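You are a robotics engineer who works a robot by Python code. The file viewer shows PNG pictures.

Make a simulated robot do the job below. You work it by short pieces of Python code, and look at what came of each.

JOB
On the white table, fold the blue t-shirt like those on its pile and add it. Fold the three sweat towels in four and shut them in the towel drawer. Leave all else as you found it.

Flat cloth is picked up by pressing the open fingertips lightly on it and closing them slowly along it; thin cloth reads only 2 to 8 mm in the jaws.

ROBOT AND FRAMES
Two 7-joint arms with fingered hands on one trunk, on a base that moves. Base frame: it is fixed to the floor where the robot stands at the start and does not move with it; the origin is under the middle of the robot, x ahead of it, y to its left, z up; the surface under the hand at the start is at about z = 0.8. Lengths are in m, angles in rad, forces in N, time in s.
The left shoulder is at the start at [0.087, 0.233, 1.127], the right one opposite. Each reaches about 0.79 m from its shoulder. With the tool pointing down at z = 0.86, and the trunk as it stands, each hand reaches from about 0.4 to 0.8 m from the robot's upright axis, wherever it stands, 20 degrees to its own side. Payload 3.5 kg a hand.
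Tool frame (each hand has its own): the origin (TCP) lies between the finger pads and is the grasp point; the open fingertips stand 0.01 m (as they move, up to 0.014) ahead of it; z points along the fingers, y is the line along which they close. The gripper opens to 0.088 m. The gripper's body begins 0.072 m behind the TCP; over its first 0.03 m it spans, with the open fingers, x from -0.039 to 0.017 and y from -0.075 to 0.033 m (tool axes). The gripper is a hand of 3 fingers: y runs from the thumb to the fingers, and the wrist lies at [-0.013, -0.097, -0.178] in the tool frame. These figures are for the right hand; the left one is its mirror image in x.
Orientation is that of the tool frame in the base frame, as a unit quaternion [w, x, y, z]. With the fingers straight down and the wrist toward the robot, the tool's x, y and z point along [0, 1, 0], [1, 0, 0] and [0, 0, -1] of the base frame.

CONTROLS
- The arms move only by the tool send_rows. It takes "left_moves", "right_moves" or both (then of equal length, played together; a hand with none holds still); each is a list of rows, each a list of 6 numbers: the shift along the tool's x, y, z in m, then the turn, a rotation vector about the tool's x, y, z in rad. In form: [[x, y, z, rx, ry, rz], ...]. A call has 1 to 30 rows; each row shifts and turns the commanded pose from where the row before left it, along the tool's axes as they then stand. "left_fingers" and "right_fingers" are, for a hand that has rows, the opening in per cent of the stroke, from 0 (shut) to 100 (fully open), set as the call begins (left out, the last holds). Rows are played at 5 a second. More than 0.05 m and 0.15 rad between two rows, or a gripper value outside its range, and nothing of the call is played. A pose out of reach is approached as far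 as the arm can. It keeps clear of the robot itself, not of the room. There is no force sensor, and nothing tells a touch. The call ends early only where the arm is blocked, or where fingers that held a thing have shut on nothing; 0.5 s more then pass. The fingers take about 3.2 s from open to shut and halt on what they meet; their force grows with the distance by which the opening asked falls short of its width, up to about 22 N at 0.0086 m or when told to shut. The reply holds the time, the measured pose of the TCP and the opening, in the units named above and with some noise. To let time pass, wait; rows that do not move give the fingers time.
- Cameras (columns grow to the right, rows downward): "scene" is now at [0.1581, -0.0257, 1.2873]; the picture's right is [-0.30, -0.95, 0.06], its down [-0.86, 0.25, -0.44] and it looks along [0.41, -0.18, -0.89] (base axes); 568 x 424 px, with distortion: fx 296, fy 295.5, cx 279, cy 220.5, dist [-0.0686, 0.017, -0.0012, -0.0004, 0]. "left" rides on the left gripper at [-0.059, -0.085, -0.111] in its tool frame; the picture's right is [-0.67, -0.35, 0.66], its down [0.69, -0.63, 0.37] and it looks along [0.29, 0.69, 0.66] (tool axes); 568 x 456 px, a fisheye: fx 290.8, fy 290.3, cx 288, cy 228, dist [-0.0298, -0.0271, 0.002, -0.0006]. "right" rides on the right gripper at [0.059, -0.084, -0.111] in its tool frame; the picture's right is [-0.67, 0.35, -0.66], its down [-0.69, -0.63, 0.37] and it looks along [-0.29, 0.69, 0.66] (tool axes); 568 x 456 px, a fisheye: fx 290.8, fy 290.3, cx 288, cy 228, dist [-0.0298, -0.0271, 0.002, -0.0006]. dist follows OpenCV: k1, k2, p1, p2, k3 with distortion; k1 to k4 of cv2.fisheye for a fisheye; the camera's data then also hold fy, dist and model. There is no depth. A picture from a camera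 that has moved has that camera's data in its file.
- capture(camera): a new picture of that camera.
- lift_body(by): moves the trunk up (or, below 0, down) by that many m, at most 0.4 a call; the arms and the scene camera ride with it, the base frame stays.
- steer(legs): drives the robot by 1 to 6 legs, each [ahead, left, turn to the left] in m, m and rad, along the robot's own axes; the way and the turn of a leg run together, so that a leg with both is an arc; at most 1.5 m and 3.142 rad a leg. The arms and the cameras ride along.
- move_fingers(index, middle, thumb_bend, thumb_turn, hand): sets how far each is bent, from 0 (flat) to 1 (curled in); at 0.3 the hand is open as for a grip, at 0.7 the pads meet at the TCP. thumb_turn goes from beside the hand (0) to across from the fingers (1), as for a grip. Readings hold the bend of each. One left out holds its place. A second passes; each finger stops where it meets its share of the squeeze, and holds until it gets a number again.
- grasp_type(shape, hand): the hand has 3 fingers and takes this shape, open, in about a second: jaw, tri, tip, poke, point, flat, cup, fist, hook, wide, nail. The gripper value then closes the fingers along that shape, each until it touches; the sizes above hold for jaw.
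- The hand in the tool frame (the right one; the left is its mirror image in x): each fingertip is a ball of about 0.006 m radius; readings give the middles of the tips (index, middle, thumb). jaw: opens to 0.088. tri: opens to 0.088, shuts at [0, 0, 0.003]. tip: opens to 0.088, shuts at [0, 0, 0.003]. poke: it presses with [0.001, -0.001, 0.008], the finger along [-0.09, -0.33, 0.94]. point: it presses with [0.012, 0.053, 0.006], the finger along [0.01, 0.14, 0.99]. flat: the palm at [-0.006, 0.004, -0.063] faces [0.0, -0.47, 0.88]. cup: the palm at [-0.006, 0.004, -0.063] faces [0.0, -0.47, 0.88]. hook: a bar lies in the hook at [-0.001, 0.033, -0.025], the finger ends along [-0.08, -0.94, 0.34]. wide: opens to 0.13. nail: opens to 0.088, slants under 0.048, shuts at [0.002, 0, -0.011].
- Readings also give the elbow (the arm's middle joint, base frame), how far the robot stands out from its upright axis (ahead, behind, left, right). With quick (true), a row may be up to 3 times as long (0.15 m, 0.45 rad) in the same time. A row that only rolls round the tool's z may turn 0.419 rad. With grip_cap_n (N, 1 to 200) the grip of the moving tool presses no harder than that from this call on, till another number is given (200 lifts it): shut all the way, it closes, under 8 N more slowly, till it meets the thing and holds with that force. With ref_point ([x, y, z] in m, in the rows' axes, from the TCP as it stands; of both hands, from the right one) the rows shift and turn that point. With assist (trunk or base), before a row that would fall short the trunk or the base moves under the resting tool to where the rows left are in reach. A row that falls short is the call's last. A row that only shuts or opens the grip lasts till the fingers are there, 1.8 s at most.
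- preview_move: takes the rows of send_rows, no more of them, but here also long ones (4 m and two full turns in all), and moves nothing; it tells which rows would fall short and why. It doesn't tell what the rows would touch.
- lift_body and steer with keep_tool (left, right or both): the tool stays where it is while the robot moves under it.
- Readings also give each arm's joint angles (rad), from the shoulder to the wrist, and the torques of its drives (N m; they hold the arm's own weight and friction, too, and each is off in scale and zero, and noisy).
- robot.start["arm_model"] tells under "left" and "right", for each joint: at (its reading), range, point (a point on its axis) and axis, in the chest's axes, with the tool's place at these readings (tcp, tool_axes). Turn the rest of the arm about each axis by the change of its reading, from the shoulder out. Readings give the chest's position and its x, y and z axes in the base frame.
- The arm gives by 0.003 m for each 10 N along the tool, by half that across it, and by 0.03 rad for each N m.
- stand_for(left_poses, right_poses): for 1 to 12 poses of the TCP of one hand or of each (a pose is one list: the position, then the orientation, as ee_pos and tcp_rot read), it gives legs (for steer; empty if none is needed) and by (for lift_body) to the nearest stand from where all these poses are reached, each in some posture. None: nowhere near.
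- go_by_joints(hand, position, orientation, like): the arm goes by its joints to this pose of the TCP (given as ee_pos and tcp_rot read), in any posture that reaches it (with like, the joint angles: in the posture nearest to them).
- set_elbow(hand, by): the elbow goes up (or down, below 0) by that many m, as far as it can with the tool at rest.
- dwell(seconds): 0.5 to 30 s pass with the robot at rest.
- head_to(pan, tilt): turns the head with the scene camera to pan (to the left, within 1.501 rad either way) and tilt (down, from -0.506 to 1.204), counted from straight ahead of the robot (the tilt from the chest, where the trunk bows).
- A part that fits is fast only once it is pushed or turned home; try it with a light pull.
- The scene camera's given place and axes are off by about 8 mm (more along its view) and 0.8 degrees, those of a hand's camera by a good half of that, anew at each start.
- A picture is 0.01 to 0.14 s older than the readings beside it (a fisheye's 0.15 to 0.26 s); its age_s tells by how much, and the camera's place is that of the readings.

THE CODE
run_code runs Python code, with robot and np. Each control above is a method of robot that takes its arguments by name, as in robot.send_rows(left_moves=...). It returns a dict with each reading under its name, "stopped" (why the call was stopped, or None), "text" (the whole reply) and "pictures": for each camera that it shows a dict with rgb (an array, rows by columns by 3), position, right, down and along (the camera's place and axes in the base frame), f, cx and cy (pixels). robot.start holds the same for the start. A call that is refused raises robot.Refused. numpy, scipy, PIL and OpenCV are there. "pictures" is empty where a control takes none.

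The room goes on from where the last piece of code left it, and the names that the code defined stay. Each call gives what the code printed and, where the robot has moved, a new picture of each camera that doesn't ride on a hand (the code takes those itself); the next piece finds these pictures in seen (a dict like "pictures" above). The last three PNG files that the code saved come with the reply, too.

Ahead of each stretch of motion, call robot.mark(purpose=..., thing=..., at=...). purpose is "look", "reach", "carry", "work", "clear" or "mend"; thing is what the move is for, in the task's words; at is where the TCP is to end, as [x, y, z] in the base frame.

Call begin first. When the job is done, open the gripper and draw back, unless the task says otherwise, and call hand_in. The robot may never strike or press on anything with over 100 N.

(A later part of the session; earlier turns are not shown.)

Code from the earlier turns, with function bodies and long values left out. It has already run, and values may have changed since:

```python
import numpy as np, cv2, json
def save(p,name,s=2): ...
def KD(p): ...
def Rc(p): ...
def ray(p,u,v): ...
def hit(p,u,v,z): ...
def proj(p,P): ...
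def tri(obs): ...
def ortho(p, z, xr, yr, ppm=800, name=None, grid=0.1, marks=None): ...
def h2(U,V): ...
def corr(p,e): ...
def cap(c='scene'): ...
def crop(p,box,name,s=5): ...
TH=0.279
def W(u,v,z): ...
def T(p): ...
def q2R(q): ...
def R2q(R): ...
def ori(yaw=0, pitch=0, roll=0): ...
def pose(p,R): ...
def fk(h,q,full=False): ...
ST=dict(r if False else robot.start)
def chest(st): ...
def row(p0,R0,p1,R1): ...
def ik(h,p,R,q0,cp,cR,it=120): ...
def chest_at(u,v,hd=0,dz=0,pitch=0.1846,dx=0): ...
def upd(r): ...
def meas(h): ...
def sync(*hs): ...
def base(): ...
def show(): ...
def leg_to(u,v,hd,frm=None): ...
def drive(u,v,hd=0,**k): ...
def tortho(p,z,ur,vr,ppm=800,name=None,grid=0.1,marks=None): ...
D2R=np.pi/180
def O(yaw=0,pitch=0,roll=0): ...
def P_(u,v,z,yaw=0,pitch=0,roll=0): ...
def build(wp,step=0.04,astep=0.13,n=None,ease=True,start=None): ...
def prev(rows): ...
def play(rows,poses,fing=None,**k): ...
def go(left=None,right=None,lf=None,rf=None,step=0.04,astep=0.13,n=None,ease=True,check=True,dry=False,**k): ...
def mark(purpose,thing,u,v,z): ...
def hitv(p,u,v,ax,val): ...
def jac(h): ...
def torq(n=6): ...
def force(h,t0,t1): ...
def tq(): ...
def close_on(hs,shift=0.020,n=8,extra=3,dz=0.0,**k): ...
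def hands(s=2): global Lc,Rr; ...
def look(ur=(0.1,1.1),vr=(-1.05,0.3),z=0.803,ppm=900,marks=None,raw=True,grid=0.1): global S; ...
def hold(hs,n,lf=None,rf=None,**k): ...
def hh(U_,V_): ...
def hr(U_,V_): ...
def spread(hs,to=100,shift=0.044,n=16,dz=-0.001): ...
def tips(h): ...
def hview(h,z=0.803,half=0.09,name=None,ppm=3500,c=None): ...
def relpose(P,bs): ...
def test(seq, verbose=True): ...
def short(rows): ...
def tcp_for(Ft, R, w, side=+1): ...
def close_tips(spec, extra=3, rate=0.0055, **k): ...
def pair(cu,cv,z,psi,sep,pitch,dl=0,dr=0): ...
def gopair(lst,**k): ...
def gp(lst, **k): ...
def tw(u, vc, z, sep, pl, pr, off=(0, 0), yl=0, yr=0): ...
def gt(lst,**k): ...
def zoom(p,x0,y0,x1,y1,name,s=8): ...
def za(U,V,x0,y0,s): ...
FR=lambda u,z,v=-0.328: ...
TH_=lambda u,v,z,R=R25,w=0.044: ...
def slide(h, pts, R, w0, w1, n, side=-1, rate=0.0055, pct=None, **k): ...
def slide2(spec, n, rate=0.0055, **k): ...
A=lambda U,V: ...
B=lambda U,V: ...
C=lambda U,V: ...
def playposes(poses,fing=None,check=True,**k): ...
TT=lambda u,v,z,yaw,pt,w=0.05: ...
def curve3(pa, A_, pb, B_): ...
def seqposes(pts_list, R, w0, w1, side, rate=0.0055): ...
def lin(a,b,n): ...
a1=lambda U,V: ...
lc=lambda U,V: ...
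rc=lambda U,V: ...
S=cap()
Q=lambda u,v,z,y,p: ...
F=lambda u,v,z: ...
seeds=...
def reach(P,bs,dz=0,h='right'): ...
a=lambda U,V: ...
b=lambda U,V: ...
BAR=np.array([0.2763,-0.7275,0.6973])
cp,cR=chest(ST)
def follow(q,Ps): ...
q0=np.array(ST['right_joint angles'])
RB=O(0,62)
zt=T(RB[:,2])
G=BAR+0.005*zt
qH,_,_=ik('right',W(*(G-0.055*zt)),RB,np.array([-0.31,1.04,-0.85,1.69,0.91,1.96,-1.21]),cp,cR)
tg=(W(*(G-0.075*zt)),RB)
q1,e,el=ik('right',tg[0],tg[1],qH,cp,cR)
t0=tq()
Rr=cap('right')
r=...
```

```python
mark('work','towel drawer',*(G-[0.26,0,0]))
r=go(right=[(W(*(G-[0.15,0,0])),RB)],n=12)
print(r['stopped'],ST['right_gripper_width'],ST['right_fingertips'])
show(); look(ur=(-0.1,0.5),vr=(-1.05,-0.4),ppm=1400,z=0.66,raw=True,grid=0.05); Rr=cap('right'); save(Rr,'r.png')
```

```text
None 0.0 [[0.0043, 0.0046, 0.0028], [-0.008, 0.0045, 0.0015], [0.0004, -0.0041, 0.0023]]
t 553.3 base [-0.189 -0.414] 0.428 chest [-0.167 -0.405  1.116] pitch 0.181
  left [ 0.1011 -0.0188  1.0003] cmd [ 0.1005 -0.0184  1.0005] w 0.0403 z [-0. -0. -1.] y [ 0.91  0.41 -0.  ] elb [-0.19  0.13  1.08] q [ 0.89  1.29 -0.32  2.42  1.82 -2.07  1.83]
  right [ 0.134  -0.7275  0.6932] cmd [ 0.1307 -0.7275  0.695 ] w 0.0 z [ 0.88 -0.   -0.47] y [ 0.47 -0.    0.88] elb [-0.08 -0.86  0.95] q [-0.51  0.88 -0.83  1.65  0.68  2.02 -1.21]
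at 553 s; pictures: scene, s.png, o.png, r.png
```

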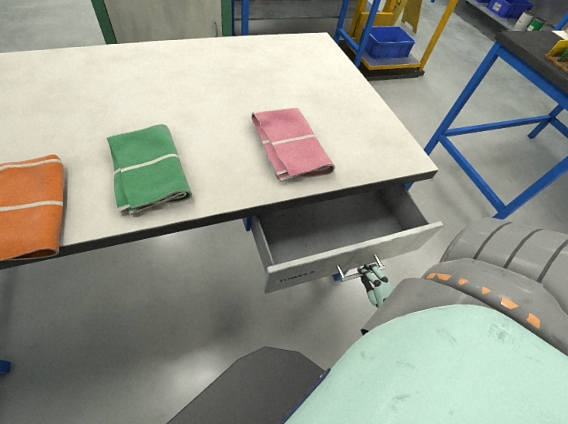

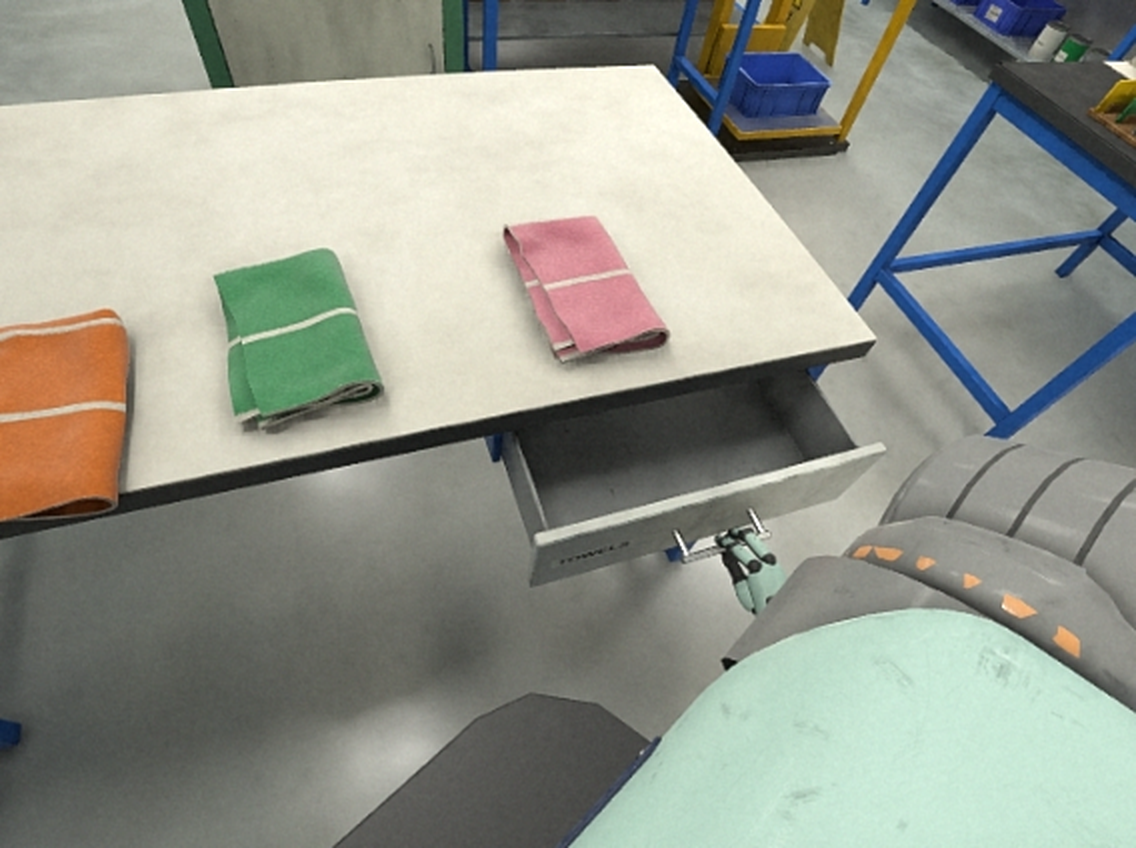

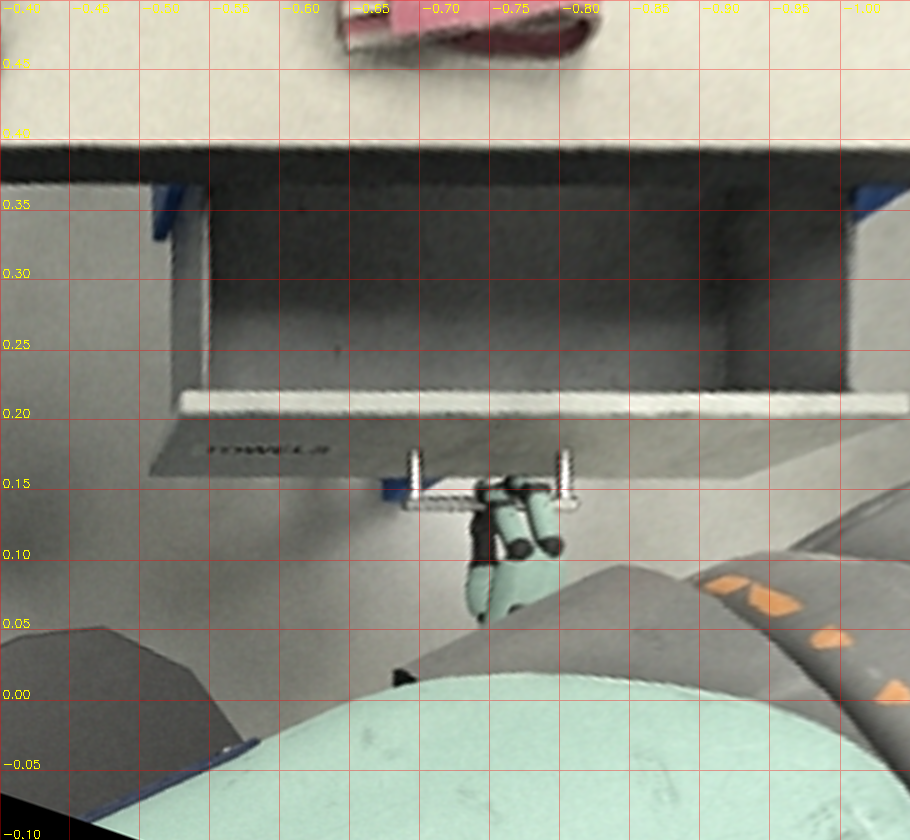

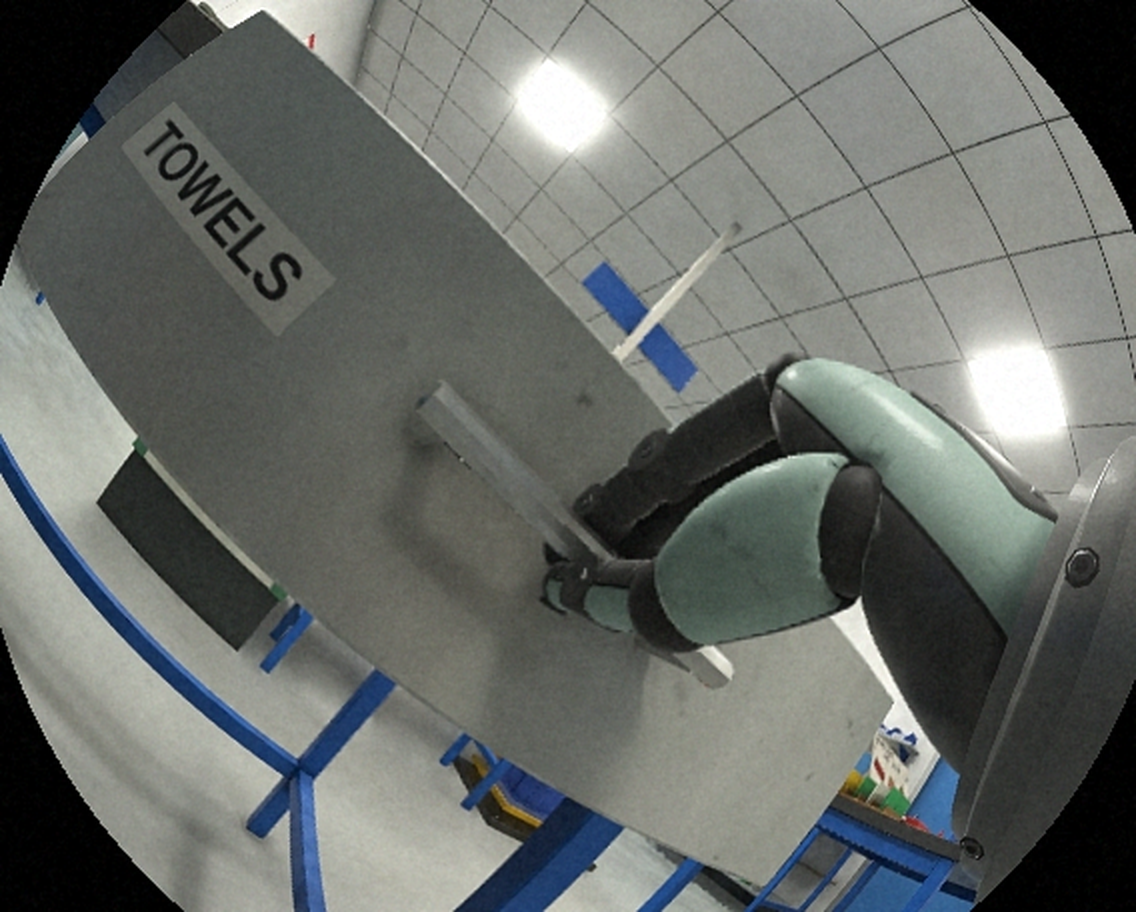

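```python
for d in (0.20,0.235,0.262):
    tb=tq()
    r=go(right=[(W(*(G-[d,0,0])),RB)],n=4,ease=False)
    lag=T(meas('right')[0])[0]-(G[0]-d)
    print(d,r['stopped'],'lag',round(lag,4),ST['right_fingertips'],force('right',tb,tq()))
    if r['stopped'] or lag>0.0065 or ST['right_fingertips'][0][1]-ST['right_fingertips'][2][1]>0.0125: break
show(); look(ur=(-0.1,0.5),vr=(-1.05,-0.4),ppm=1400,z=0.66,raw=True,grid=0.05); Rr=cap('right'); save(Rr,'r.png')
```

```text
0.2 None lag 0.0029 [[0.0069, 0.0047, 0.003], [-0.0099, 0.0043, 0.0015], [0.0014, -0.004, 0.0024]] [ 3.2413 -0.4115 -0.4827]
0.235 None lag 0.0035 [[0.0069, 0.0047, 0.003], [-0.0099, 0.0043, 0.0015], [0.0014, -0.004, 0.0024]] [0.3871 0.1221 2.1979]
0.262 None lag 0.0028 [[0.0069, 0.0047, 0.003], [-0.0099, 0.0043, 0.0015], [0.0014, -0.004, 0.0024]] [ 1.6769 -0.4792 -0.4873]
t 556.9 base [-0.189 -0.414] 0.428 chest [-0.168 -0.405  1.116] pitch 0.181
  left [ 0.1007 -0.019   1.0005] cmd [ 0.1005 -0.0184  1.0005] w 0.0403 z [-0. -0. -1.] y [ 0.91  0.41 -0.  ] elb [-0.19  0.13  1.08] q [ 0.89  1.29 -0.32  2.42  1.82 -2.07  1.83]
  right [ 0.0216 -0.7276  0.6929] cmd [ 0.0187 -0.7275  0.695 ] w 0.0 z [ 0.88 -0.   -0.47] y [ 0.47 -0.    0.88] elb [-0.16 -0.84  0.96] q [-0.7   0.7  -0.82  1.53  0.35  2.18 -1.23]
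at 557 s; pictures: scene, s.png, o.png, r.png
```

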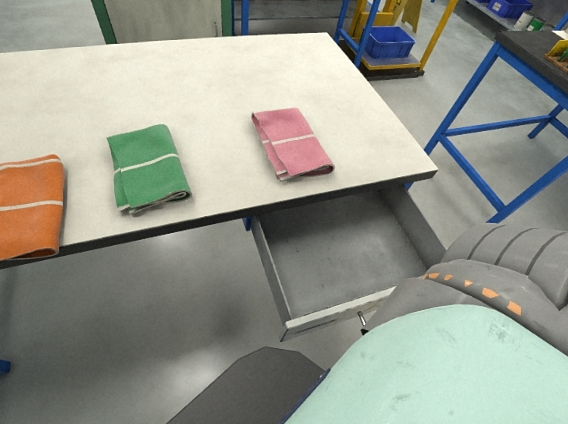

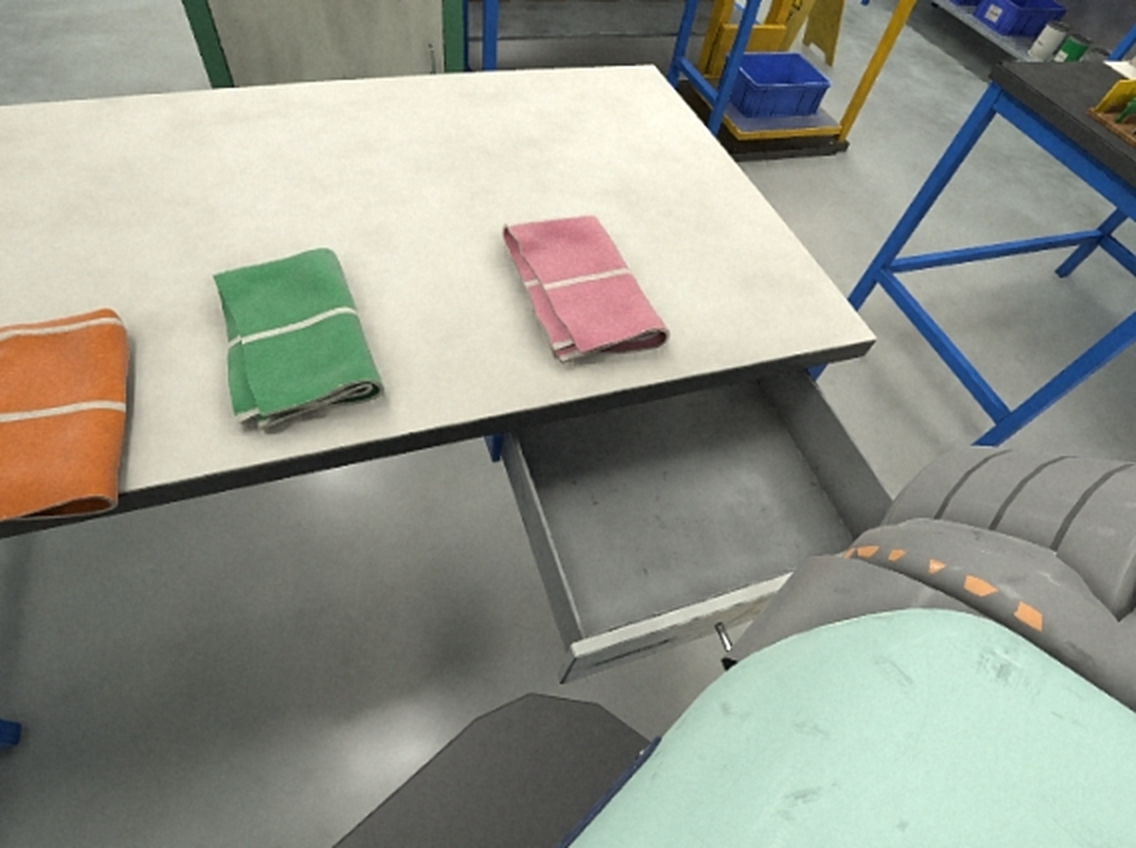

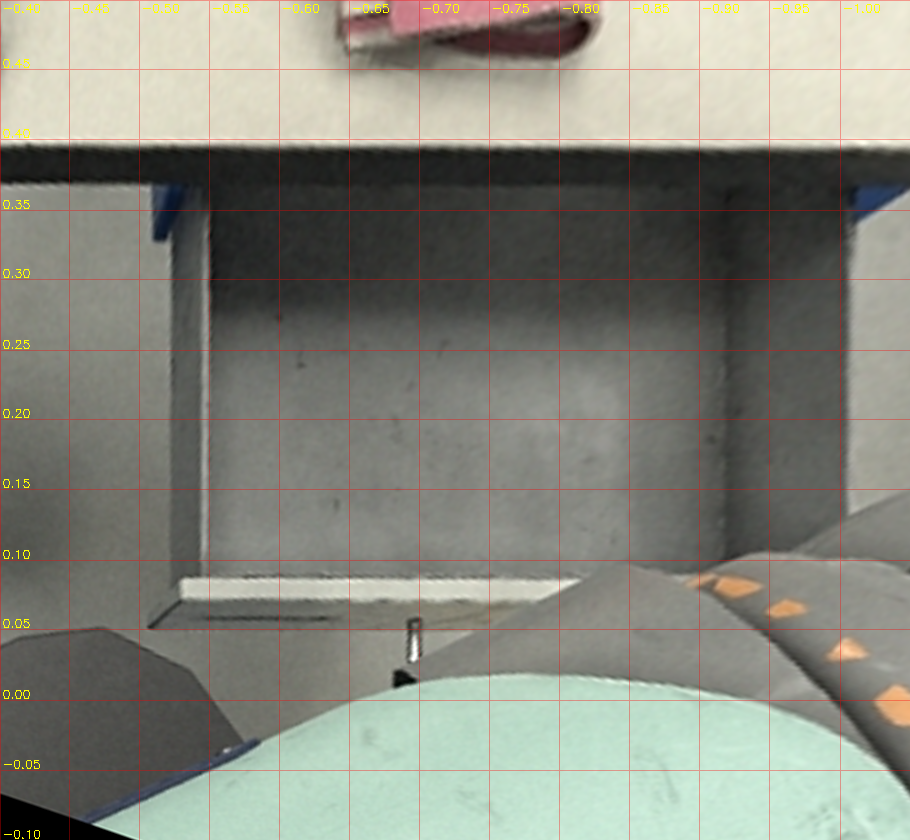

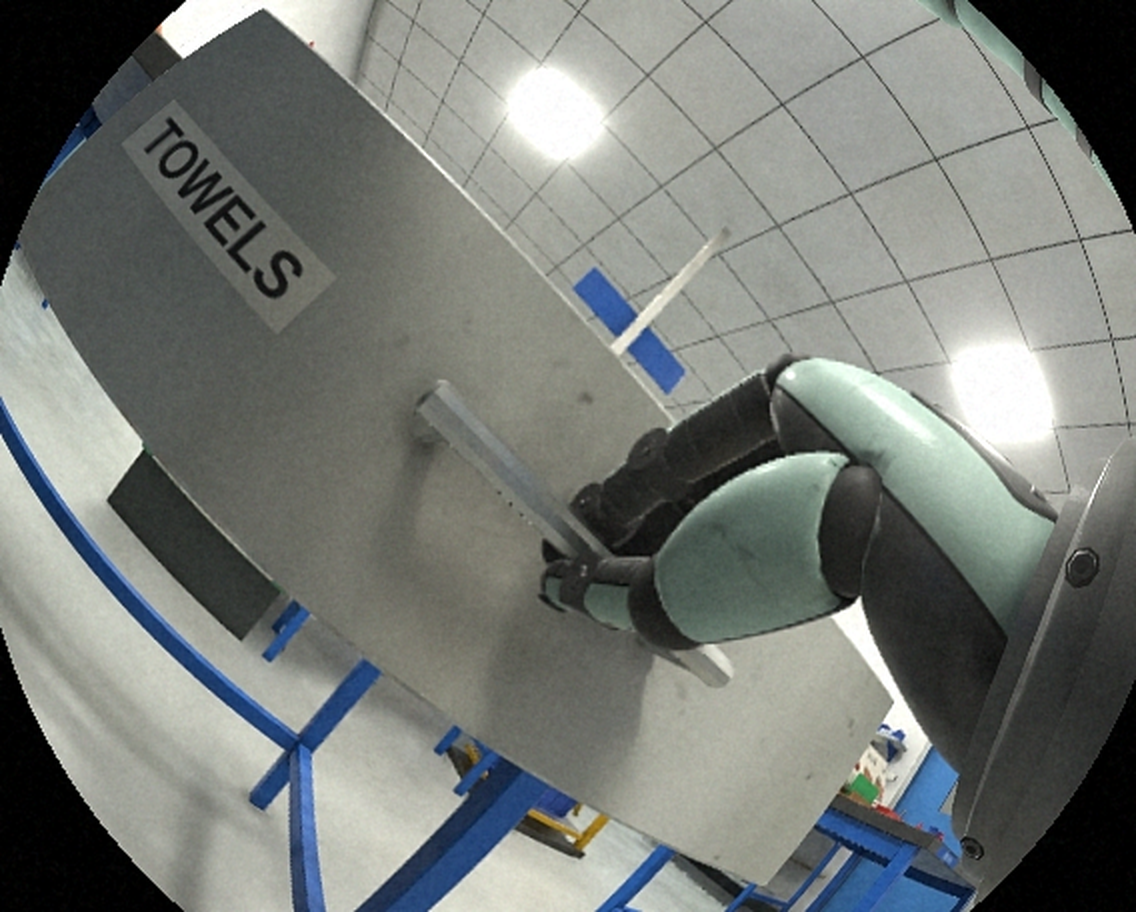

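```python
print(T(S['position']))
for nm,pr_,ps_ in [('TL',(263,10),(574,658)),('BL',(19,245),(560,684))]:
    X,e=tri([(Rr,*h2(*pr_)),(S,*h2(*ps_))]); print(nm,np.round(T(X),4),np.round(e,4))
for nm,p in [('TL',(263,10)),('BL',(19,245)),('BR',(765,885)),('TR',(892,703))]: print(nm,np.round(hitv(Rr,*h2(*p),0,0.047),4),np.round(hitv(Rr,*h2(*p),0,0.052),4))
crop(S,(235,175,455,350),'a.png',5)
```

```text
[-0.0416 -0.3991  1.2989]
TL [ 0.0538 -0.5082  0.7602] [0.0003 0.0003]
BL [ 0.0569 -0.5124  0.6332] [0.0034 0.0034]
TL [ 0.047  -0.515   0.7565] [ 0.052  -0.5103  0.7593]
BL [ 0.047  -0.5254  0.6364] [ 0.052  -0.521   0.6354]
BR [ 0.047  -0.9391  0.6353] [ 0.052  -0.9476  0.6342]
TR [ 0.047  -0.9387  0.7523] [ 0.052  -0.9471  0.7548]
at 557 s; pictures: a.png
```

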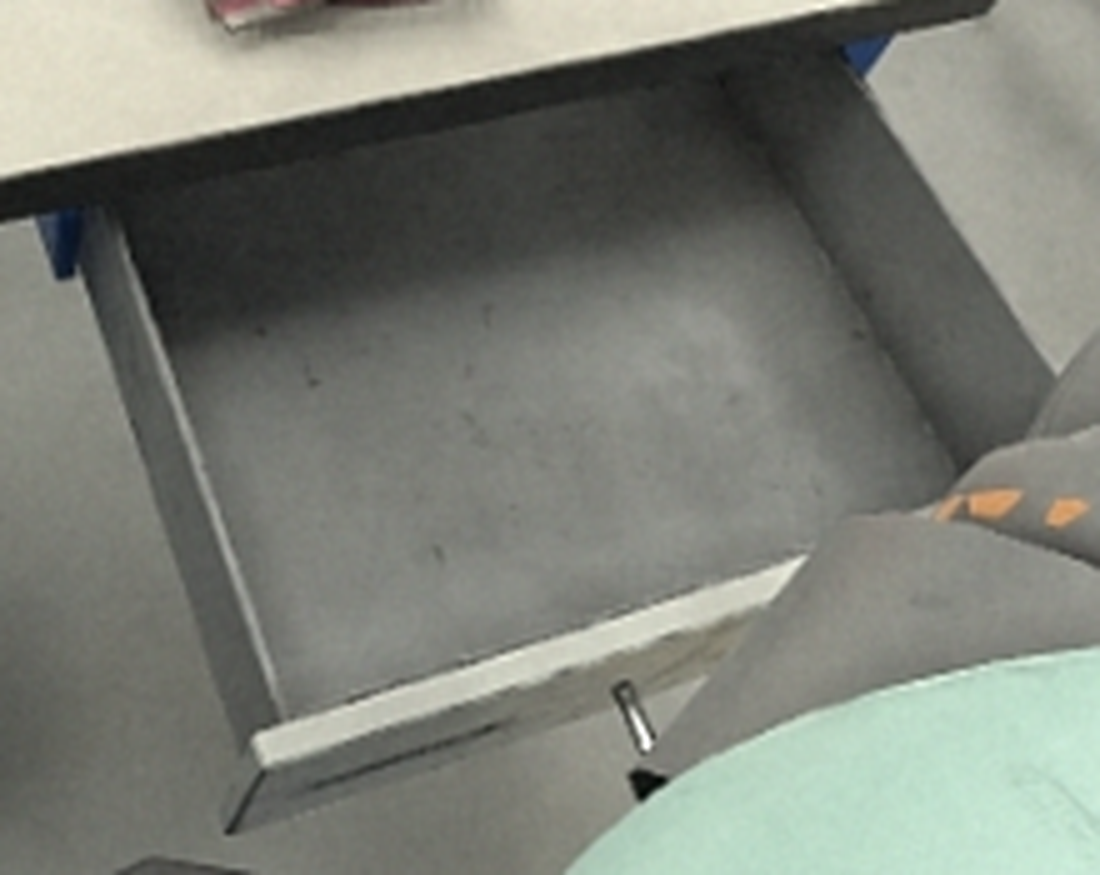

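```python
a=lambda U,V:(S,*za(U,V,235,175,5))
for z in (0.635,0.64,0.645,0.65): print(z,'left wall foot (outer)',np.round(hitv(*a(170,520),2,z),3),'right floor edge',np.round(hitv(*a(890,355),2,z),3))
for z in (0.735,0.745,0.755): print(z,'left top inner',np.round(hitv(*a(213,485),2,z),3),'outer',np.round(hitv(*a(203,485),2,z),3),'right top',np.round(hitv(*a(975,260),2,z),3))
print('front inner top',np.round(hitv(*a(500,648),2,0.758),3),'outer',np.round(hitv(*a(500,680),2,0.758),3))
```

```text
0.635 left wall foot (outer) [ 0.199 -0.53   0.635] right floor edge [ 0.178 -0.94   0.635]
0.64 left wall foot (outer) [ 0.197 -0.53   0.64 ] right floor edge [ 0.177 -0.935  0.64 ]
0.645 left wall foot (outer) [ 0.196 -0.529  0.645] right floor edge [ 0.175 -0.931  0.645]
0.65 left wall foot (outer) [ 0.194 -0.528  0.65 ] right floor edge [ 0.173 -0.927  0.65 ]
0.735 left top inner [ 0.173 -0.532  0.735] outer [ 0.174 -0.528  0.735] right top [ 0.179 -0.933  0.735]
0.745 left top inner [ 0.169 -0.53   0.745] outer [ 0.17  -0.526  0.745] right top [ 0.175 -0.923  0.745]
0.755 left top inner [ 0.165 -0.528  0.755] outer [ 0.166 -0.524  0.755] right top [ 0.172 -0.914  0.755]
front inner top [ 0.069 -0.611  0.758] outer [ 0.058 -0.606  0.758]
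at 557 s; pictures: none, as the robot has not moved
```

```python
Lc=cap('left'); save(Lc,'l.png')
print(np.array(proj(Lc,W(0.054,-0.508,0.76))).ravel()[:2]*2)
for d in (0.285,0.30): print(d); go(right=[(W(*(G-[d,0,0])),RB),(W(*(G-[d,0,0]-0.035*zt)),RB)],dry=True)
```

```text
[29639.8347  -511.8235]
0.285
2 every row is in reach
0.3
2 every row is in reach
at 557 s; pictures: scene, l.png
```

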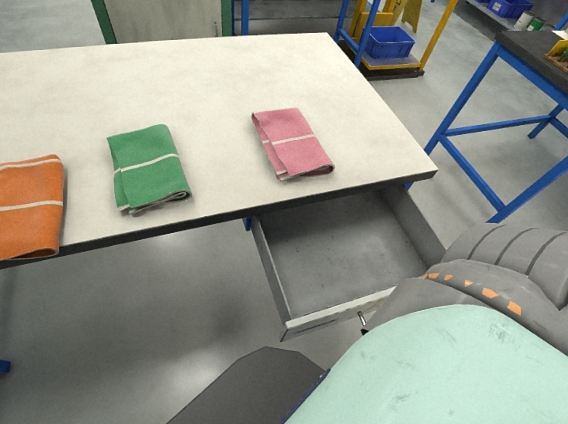

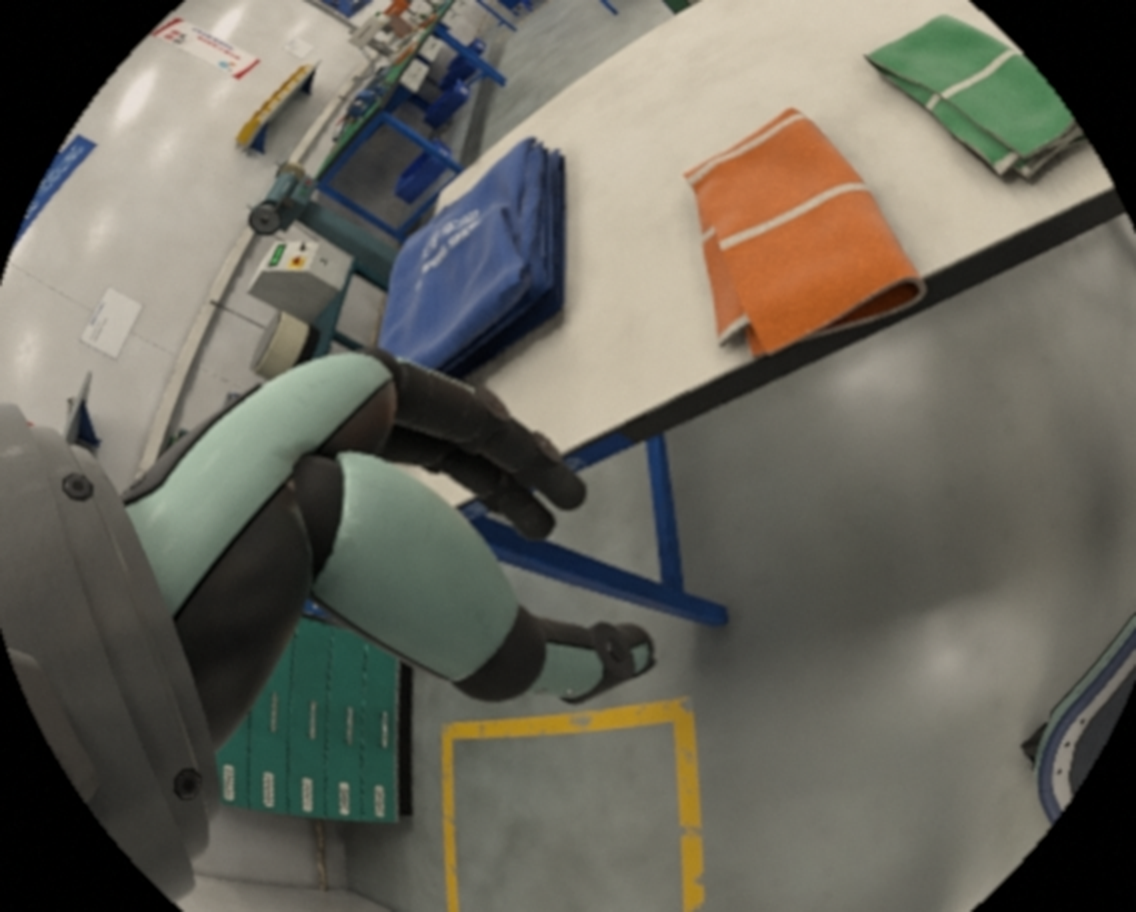

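```python
b0=T(base()[0])[:2]; hd=base()[1]-TH; f_=np.array([np.cos(hd),np.sin(hd)]); n_=np.array([np.sin(hd),-np.cos(hd)])
for z in (0.80,0.87,0.93):
    print(z,[ (np.round(hitv(S,*h2(*p),2,z)[:2],3).tolist(), np.round([(hitv(S,*h2(*p),2,z)[:2]-b0)@f_,(hitv(S,*h2(*p),2,z)[:2]-b0)@n_],3).tolist()) for p in [(340,843),(478,718),(530,693),(598,703),(650,740)]])
```

```text
0.8 [([-0.026, -0.3], [0.195, -0.036]), ([0.025, -0.413], [0.195, 0.088]), ([0.031, -0.457], [0.182, 0.13]), ([0.007, -0.507], [0.14, 0.166]), ([-0.031, -0.536], [0.092, 0.177])]
0.87 [([-0.028, -0.314], [0.188, -0.024]), ([0.016, -0.411], [0.188, 0.082]), ([0.021, -0.449], [0.176, 0.119]), ([0.0, -0.491], [0.14, 0.149]), ([-0.033, -0.517], [0.099, 0.158])]
0.93 [([-0.03, -0.326], [0.181, -0.014]), ([0.008, -0.409], [0.181, 0.078]), ([0.012, -0.442], [0.171, 0.109]), ([-0.005, -0.479], [0.14, 0.135]), ([-0.034, -0.5], [0.105, 0.143])]
at 557 s; pictures: none, as the robot has not moved
```

```python
tb=tq(); DOPEN=0.291
r=go(right=[(W(*(G-[DOPEN,0,0])),RB)],n=4,ease=False)
print(r['stopped'],'lag',round(T(meas('right')[0])[0]-(G[0]-DOPEN),4),ST['right_fingertips'],force('right',tb,tq()))
G1=G-[DOPEN,0,0]
for yw in (90,84):
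    RG=O(yw,22)
    Rw=[(W(*(G1-0.032*zt)),RB),P_(-0.03,-0.78,0.81,8,52),P_(0.16,-0.82,0.88,40,35),P_(0.38,-0.76,0.885,78,24),TH_(0.45,-0.742,0.825,RG,0.039)]
    go(right=Rw,dry=True); go(right=Rw+[TH_(0.45,-0.728,0.8065,RG,0.039),TH_(0.45,-0.70,0.8065,O(yw,38),0.015)],dry=True)
```

```text
None lag 0.0027 [[0.0041, 0.004, 0.0035], [-0.0099, 0.0043, 0.0015], [-0.0002, -0.0041, 0.0018]] [ 2.5377  2.4692 -0.626 ]
19 right hand would fall short: row 16, 17, 18, 19 (row 16: joint 1 at its end (1 is at the shoulder); short by 0.013 m and 0.035 rad; another posture of the arm reaches the last pose; with assist the robot looks for a place from which the rows are in reach)
22 right hand would fall short: row 16, 17, 18, 19, 20, 21 (row 16: joint 1 at its end (1 is at the shoulder); short by 0.009 m and 0.035 rad; the last pose is in reach with the trunk moved by -0.1 m; with assist the robot looks for a place from which the rows are in reach)
19 right hand would fall short: row 16, 17, 18, 19 (row 16: joint 1 at its end (1 is at the shoulder); short by 0.013 m and 0.035 rad; another posture of the arm reaches the last pose; with assist the robot looks for a place from which the rows are in reach)
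22 right hand would fall short: row 16, 17, 18, 19, 20, 21 (row 16: joint 1 at its end (1 is at the shoulder); short by 0.009 m and 0.035 rad; another posture of the arm reaches the last pose; with assist the robot looks for a place from which the rows are in reach)
at 558 s; pictures: scene
```

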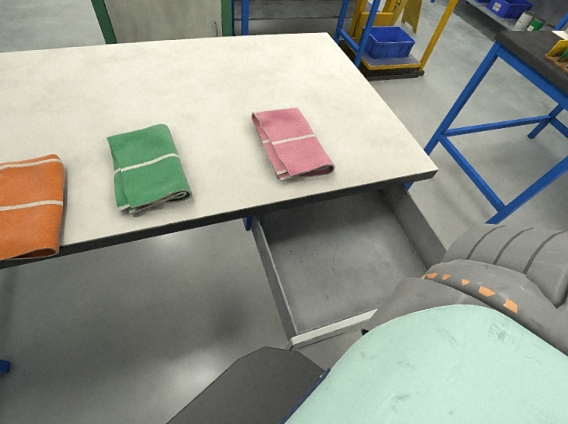

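```python
RG=O(88,22)
end=[P_(0.38,-0.77,0.865,75,28),TH_(0.45,-0.742,0.825,RG,0.039),TH_(0.45,-0.728,0.8065,RG,0.039),TH_(0.45,-0.70,0.8065,O(88,38),0.015)]
V={'a':[P_(-0.035,-0.76,0.79,0,66),P_(0.20,-0.80,0.83,20,55)],
   'b':[P_(-0.035,-0.82,0.79,0,66),P_(0.18,-0.88,0.83,30,50)],
   'c':[P_(-0.035,-0.76,0.79,-5,70),P_(0.22,-0.76,0.83,0,65),P_(0.32,-0.79,0.86,35,45)],
   'd':[P_(-0.03,-0.82,0.79,30,55),P_(0.18,-0.86,0.83,70,45)]}
for k,mid in V.items():
    print(k); go(right=[(W(*(G1-0.032*zt)),RB)]+mid+end,dry=True)
cp,cR=chest(ST)
for P in end:
    for s_ in seeds[:3]:
        q,e,el=ik('right',P[0],P[1],s_,cp,cR); print(np.round(q,2),round(e,4),np.round(T(el),2))
```

```text
a
25 every row is in reach
b
24 every row is in reach
c
29 every row is in reach
d
24 every row is in reach
[ 0.05  0.98  0.66  1.16  2.63 -2.01 -0.77] 0.0001 [ 0.08 -0.84  0.95]
[-0.13  1.63 -0.32  1.15 -0.4   1.49  0.69] 0.0001 [ 0.1  -0.88  1.11]
[ 1.51  1.71 -2.53  1.16  0.15  1.67  0.22] 0.0001 [ 0.17 -0.83  1.17]
[ 0.58  1.03  0.3   0.65  2.54 -2.24 -0.91] 0.0002 [ 0.19 -0.78  0.99]
[ 0.8   1.39 -1.1   0.67 -0.77  1.81  0.59] 0.0003 [ 0.2  -0.8   1.07]
[ 1.33  1.32 -2.44  0.66  0.06  1.91  0.23] 0.0002 [ 0.23 -0.76  1.1 ]
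[ 0.57  1.    0.28  0.67  2.5  -2.17 -0.96] 0.0002 [ 0.19 -0.77  0.98]
[ 0.82  1.36 -1.17  0.69 -0.69  1.74  0.59] 0.0001 [ 0.2  -0.79  1.06]
[ 1.31  1.29 -2.44  0.68  0.11  1.85  0.24] 0.0001 [ 0.24 -0.75  1.1 ]
[ 0.78  0.99  0.22  0.19  2.76 -2.39 -1.08] 0.004 [ 0.22 -0.74  1.  ]
[ 0.83  1.09 -1.04  0.19 -0.91  2.27  0.25] 0.0039 [ 0.22 -0.74  1.  ]
[ 0.97  1.08 -2.22  0.19  0.1   2.35  0.09] 0.0039 [ 0.22 -0.74  1.  ]
at 558 s; pictures: scene
```

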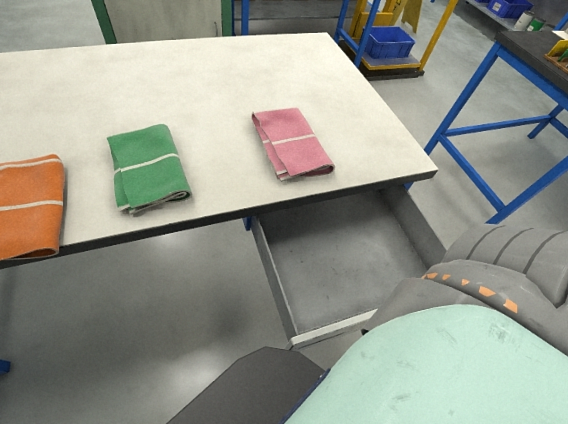

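```python
RG=O(88,22,-7)
mid=[P_(-0.05,-0.80,0.80,22,56),P_(0.17,-0.86,0.85,66,42,-3),P_(0.37,-0.775,0.87,83,27,-6),TH_(0.448,-0.745,0.825,RG,0.039)]
w0=[(W(*(G1-0.032*zt)),RB)]
if go(right=w0+mid+[TH_(0.448,-0.728,0.8065,RG,0.039),TH_(0.448,-0.70,0.8065,O(88,36,-7),0.015)],dry=True):
    mark('clear','towel drawer',*(G1-0.032*zt))
    hold(['right'],5,rf=44)
    mark('reach','pink towel',0.448,-0.70,0.82)
    r=go(right=w0+mid,step=0.035)
    show(); Rr=cap('right'); save(Rr,'r.png'); look(ur=(0.0,0.65),vr=(-1.0,-0.45),ppm=1400,z=0.815,raw=False,grid=0.05); print(np.round(tips('right'),4))
```

```text
23 every row is in reach
t 565.3 base [-0.189 -0.414] 0.428 chest [-0.166 -0.404  1.116] pitch 0.182
  left [ 0.1008 -0.0189  1.0006] cmd [ 0.1005 -0.0184  1.0005] w 0.0403 z [ 0. -0. -1.] y [0.91 0.41 0.  ] elb [-0.19  0.13  1.08] q [ 0.89  1.3  -0.32  2.43  1.82 -2.07  1.83]
  right [ 0.4494 -0.7234  0.8371] cmd [ 0.4484 -0.7225  0.8373] w 0.038 z [ 0.13  0.36 -0.92] y [0.04 0.93 0.37] elb [ 0.17 -0.83  1.07] q [ 0.49  1.46 -0.68  0.91 -0.78  1.57  0.69]
[[ 0.4464 -0.699   0.8441]
 [ 0.4591 -0.7002  0.8445]
 [ 0.4494 -0.7464  0.825 ]]
at 565 s; pictures: scene, r.png, o.png
```

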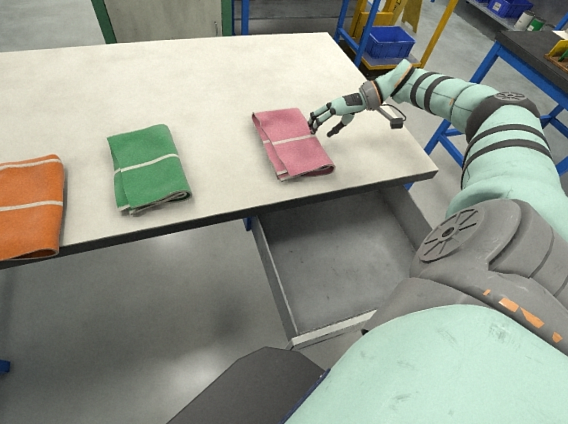

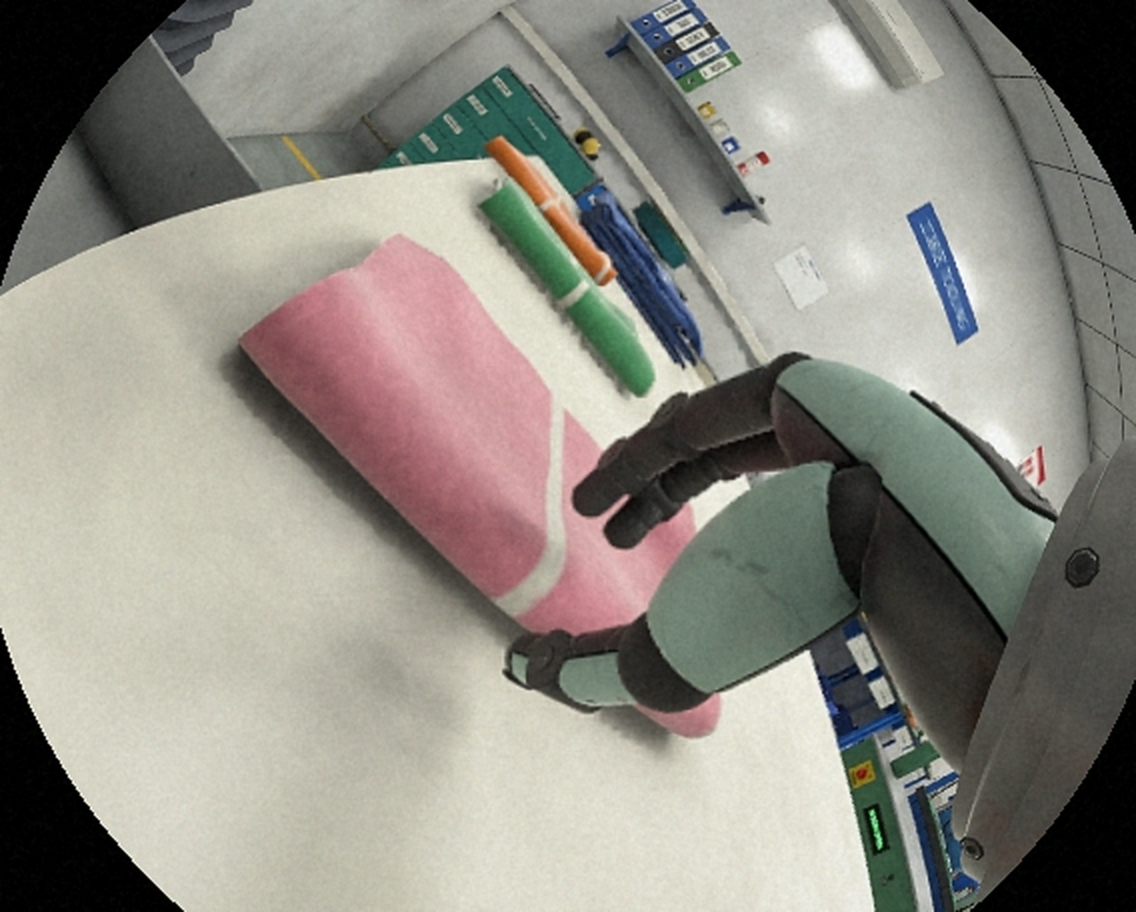

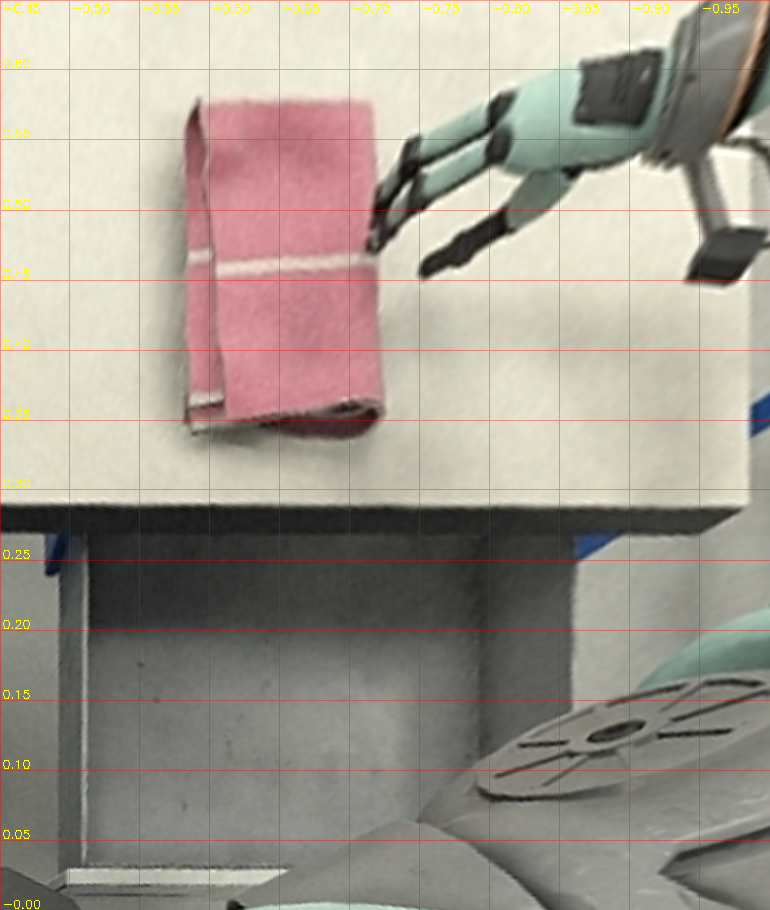

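```python
print(T(Rr['position']))
for p in [(508,608),(530,592),(548,570),(556,540),(555,510),(553,460),(557,400)]: print(p,np.round(hitv(Rr,*h2(*p),0,0.454),4),np.round(hitv(Rr,*h2(*p),0,0.457),4))
X,e=tri([(Rr,*h2(240,342)),(S,*h2(668,338))]); print(T(X),e)
```

```text
[ 0.3719 -0.838   0.899 ]
(508, 608) [ 0.454  -0.7219  0.8105] [ 0.457  -0.7177  0.8072]
(530, 592) [ 0.454  -0.7197  0.8183] [ 0.457  -0.7153  0.8154]
(548, 570) [ 0.454  -0.7139  0.8242] [ 0.457  -0.7094  0.8215]
(556, 540) [ 0.454  -0.7014  0.8261] [ 0.457  -0.6964  0.8235]
(555, 510) [ 0.454  -0.6845  0.8244] [ 0.457  -0.6789  0.8217]
(553, 460) [ 0.454  -0.6489  0.8206] [ 0.457  -0.642   0.8177]
(557, 400) [ 0.454  -0.5913  0.818 ] [ 0.457  -0.5823  0.815 ]
[ 0.352  -0.723   0.8088] [0.0005214084925144428, 0.0005214084925146156]
at 565 s; pictures: none, as the robot has not moved
```

```python
def spine_grip(u,nose,yaw,roll,w0=0.038,pe=38,dry=False):
    R0=O(yaw,20,roll); d=np.array([np.cos(yaw*D2R),np.sin(yaw*D2R)])
    tp=lambda s,z:(u+d[0]*s,nose+d[1]*s,z)
    down=[TH_(*tp(-0.014,0.813),R0,w0),TH_(*tp(-0.009,0.8066),R0,w0)]
    ss=[-0.004,0.002,0.008,0.014,0.018,0.020,0.021,0.021,0.021]; zz=[0.8066]*5+[0.807,0.808,0.809,0.809]
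    pp=[22,25,29,33,36,pe,pe,pe,pe]
    PR=[tcp_for(tp(s,z),O(yaw,p,roll),max(0.012,w0-0.0055*(i+1)),-1) for i,(s,z,p) in enumerate(zip(ss,zz,pp))]
    if dry: return go(right=down+PR[-1:],dry=True)
    go(right=down,n=5)
    return playposes({'right':PR},{'right':0},grip_cap_n=14)
if spine_grip(0.450,-0.719,90,-7,dry=True):
    r=spine_grip(0.450,-0.719,90,-7)
    show(); print(ST['right_gripper_width'],ST['right_fingertips'],np.round(tips('right'),4)); Rr=cap('right'); save(Rr,'r.png'); S=cap(); crop(S,(235,85,375,195),'a.png',7)
```

```text
6 every row is in reach
t 568.9 base [-0.189 -0.414] 0.428 chest [-0.167 -0.404  1.116] pitch 0.182
  left [ 0.1005 -0.0187  1.0005] cmd [ 0.1005 -0.0184  1.0005] w 0.0403 z [ 0. -0. -1.] y [0.91 0.41 0.  ] elb [-0.19  0.13  1.08] q [ 0.89  1.3  -0.32  2.43  1.82 -2.07  1.83]
  right [ 0.451  -0.6924  0.8195] cmd [ 0.4496 -0.6904  0.8187] w 0.0034 z [ 0.13  0.61 -0.78] y [0.   0.79 0.61] elb [ 0.19 -0.8   1.02] q [ 0.59  1.24 -0.7   0.61 -0.8   1.88  0.44]
0.0034 [[0.0047, 0.0072, 0.0025], [-0.0095, 0.0067, 0.004], [-0.0004, -0.0106, 0.0035]] [[ 0.4466 -0.6848  0.8215]
 [ 0.4609 -0.6854  0.8214]
 [ 0.4518 -0.6986  0.8103]]
at 569 s; pictures: scene, r.png, a.png
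```

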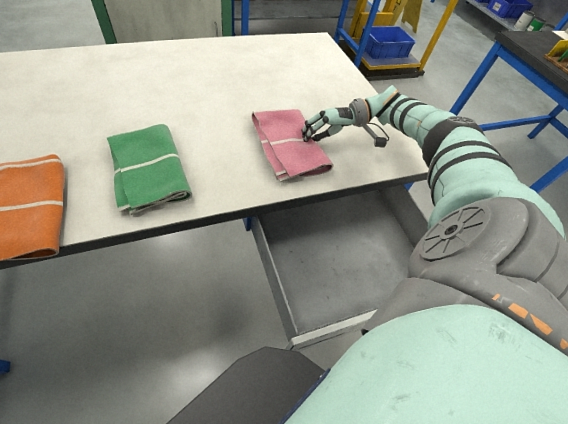

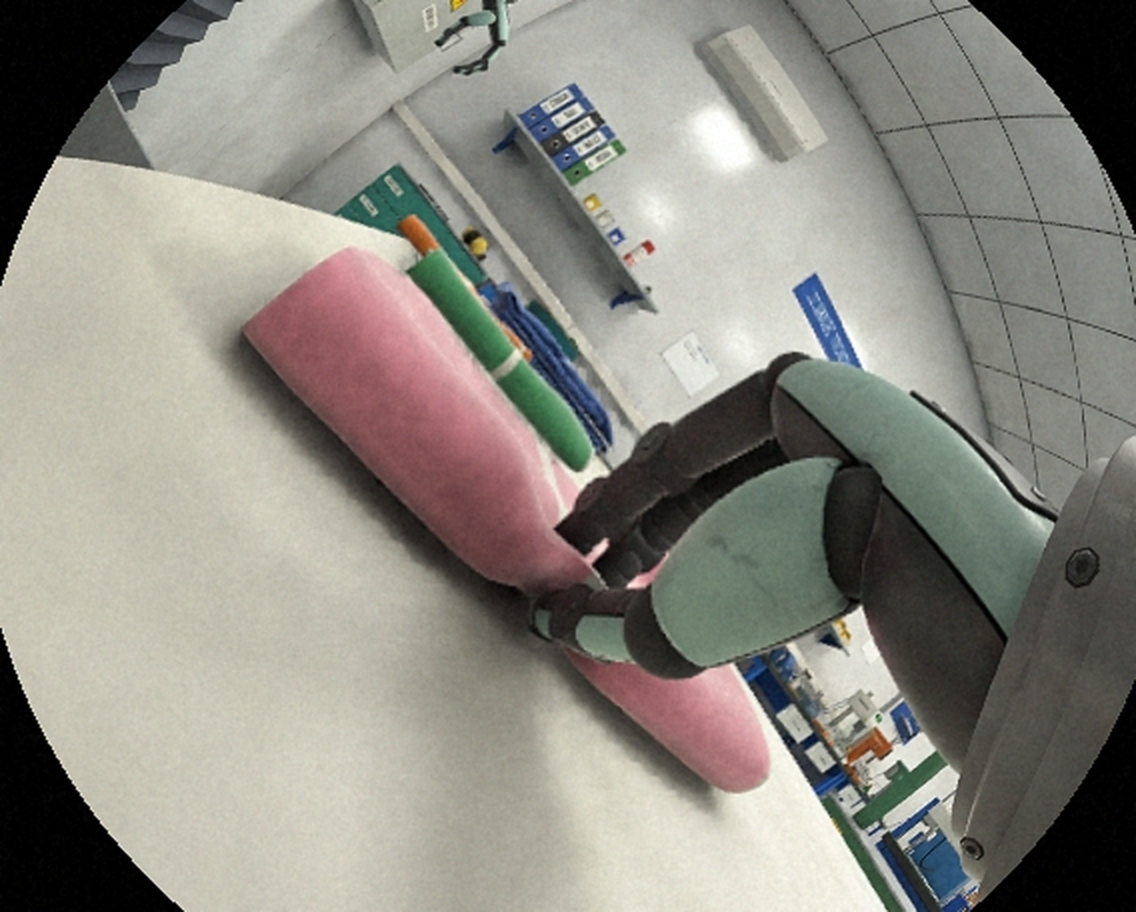

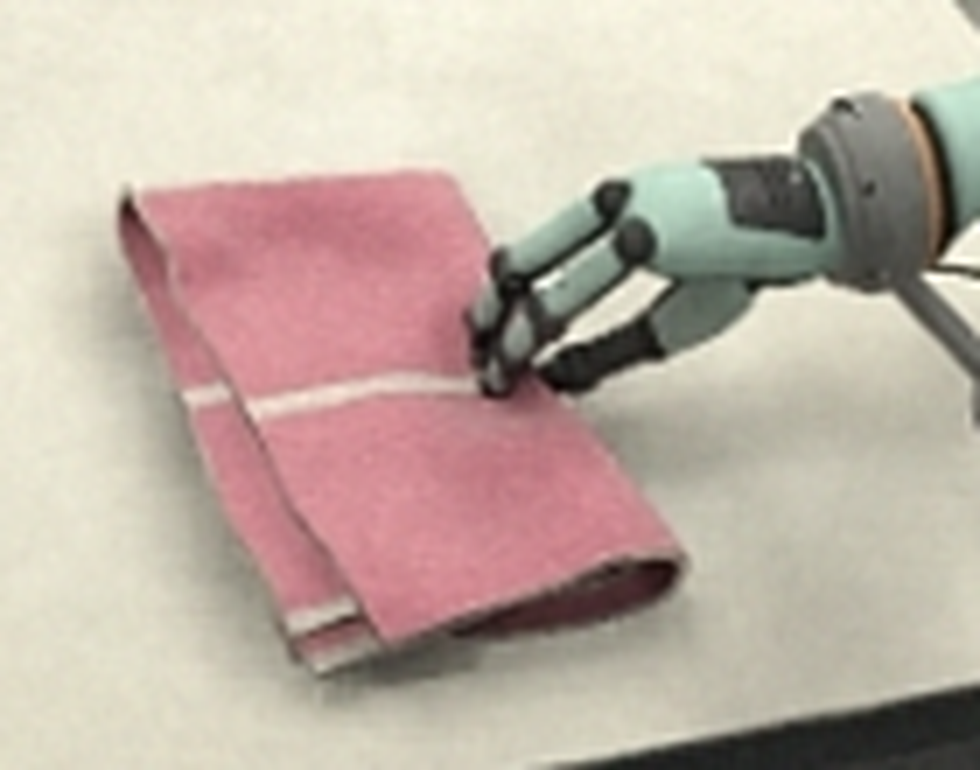

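```python
mark('carry','pink towel',0.168,-0.775,0.68)
Rw=[P_(0.446,-0.682,0.86,90,38,-6),P_(0.43,-0.675,0.92,90,38,-3),P_(0.39,-0.68,0.945,90,38,0)]
if go(right=Rw,dry=True):
    r=go(right=Rw,step=0.022)
show(); print(ST['right_gripper_width'],ST['right_fingertips']); Rr=cap('right'); save(Rr,'r.png'); S=cap(); crop(S,(225,75,405,235),'a.png',6)
```

```text
6 every row is in reach
t 571.9 base [-0.189 -0.414] 0.428 chest [-0.167 -0.404  1.116] pitch 0.182
  left [ 0.1008 -0.0189  1.0005] cmd [ 0.1005 -0.0184  1.0005] w 0.0403 z [-0. -0. -1.] y [ 0.91  0.41 -0.  ] elb [-0.19  0.13  1.08] q [ 0.89  1.3  -0.32  2.43  1.82 -2.07  1.83]
  right [ 0.3901 -0.6808  0.9452] cmd [ 0.39  -0.68   0.945] w 0.0 z [ 0.01  0.61 -0.79] y [0.   0.79 0.61] elb [ 0.13 -0.86  1.14] q [ 0.21  1.71 -0.52  1.26 -0.41  1.67  0.67]
0.0 [[0.0046, 0.0054, 0.0031], [-0.0117, 0.0046, 0.005], [-0.0004, -0.0106, 0.0035]]
at 572 s; pictures: scene, r.png, a.png
```

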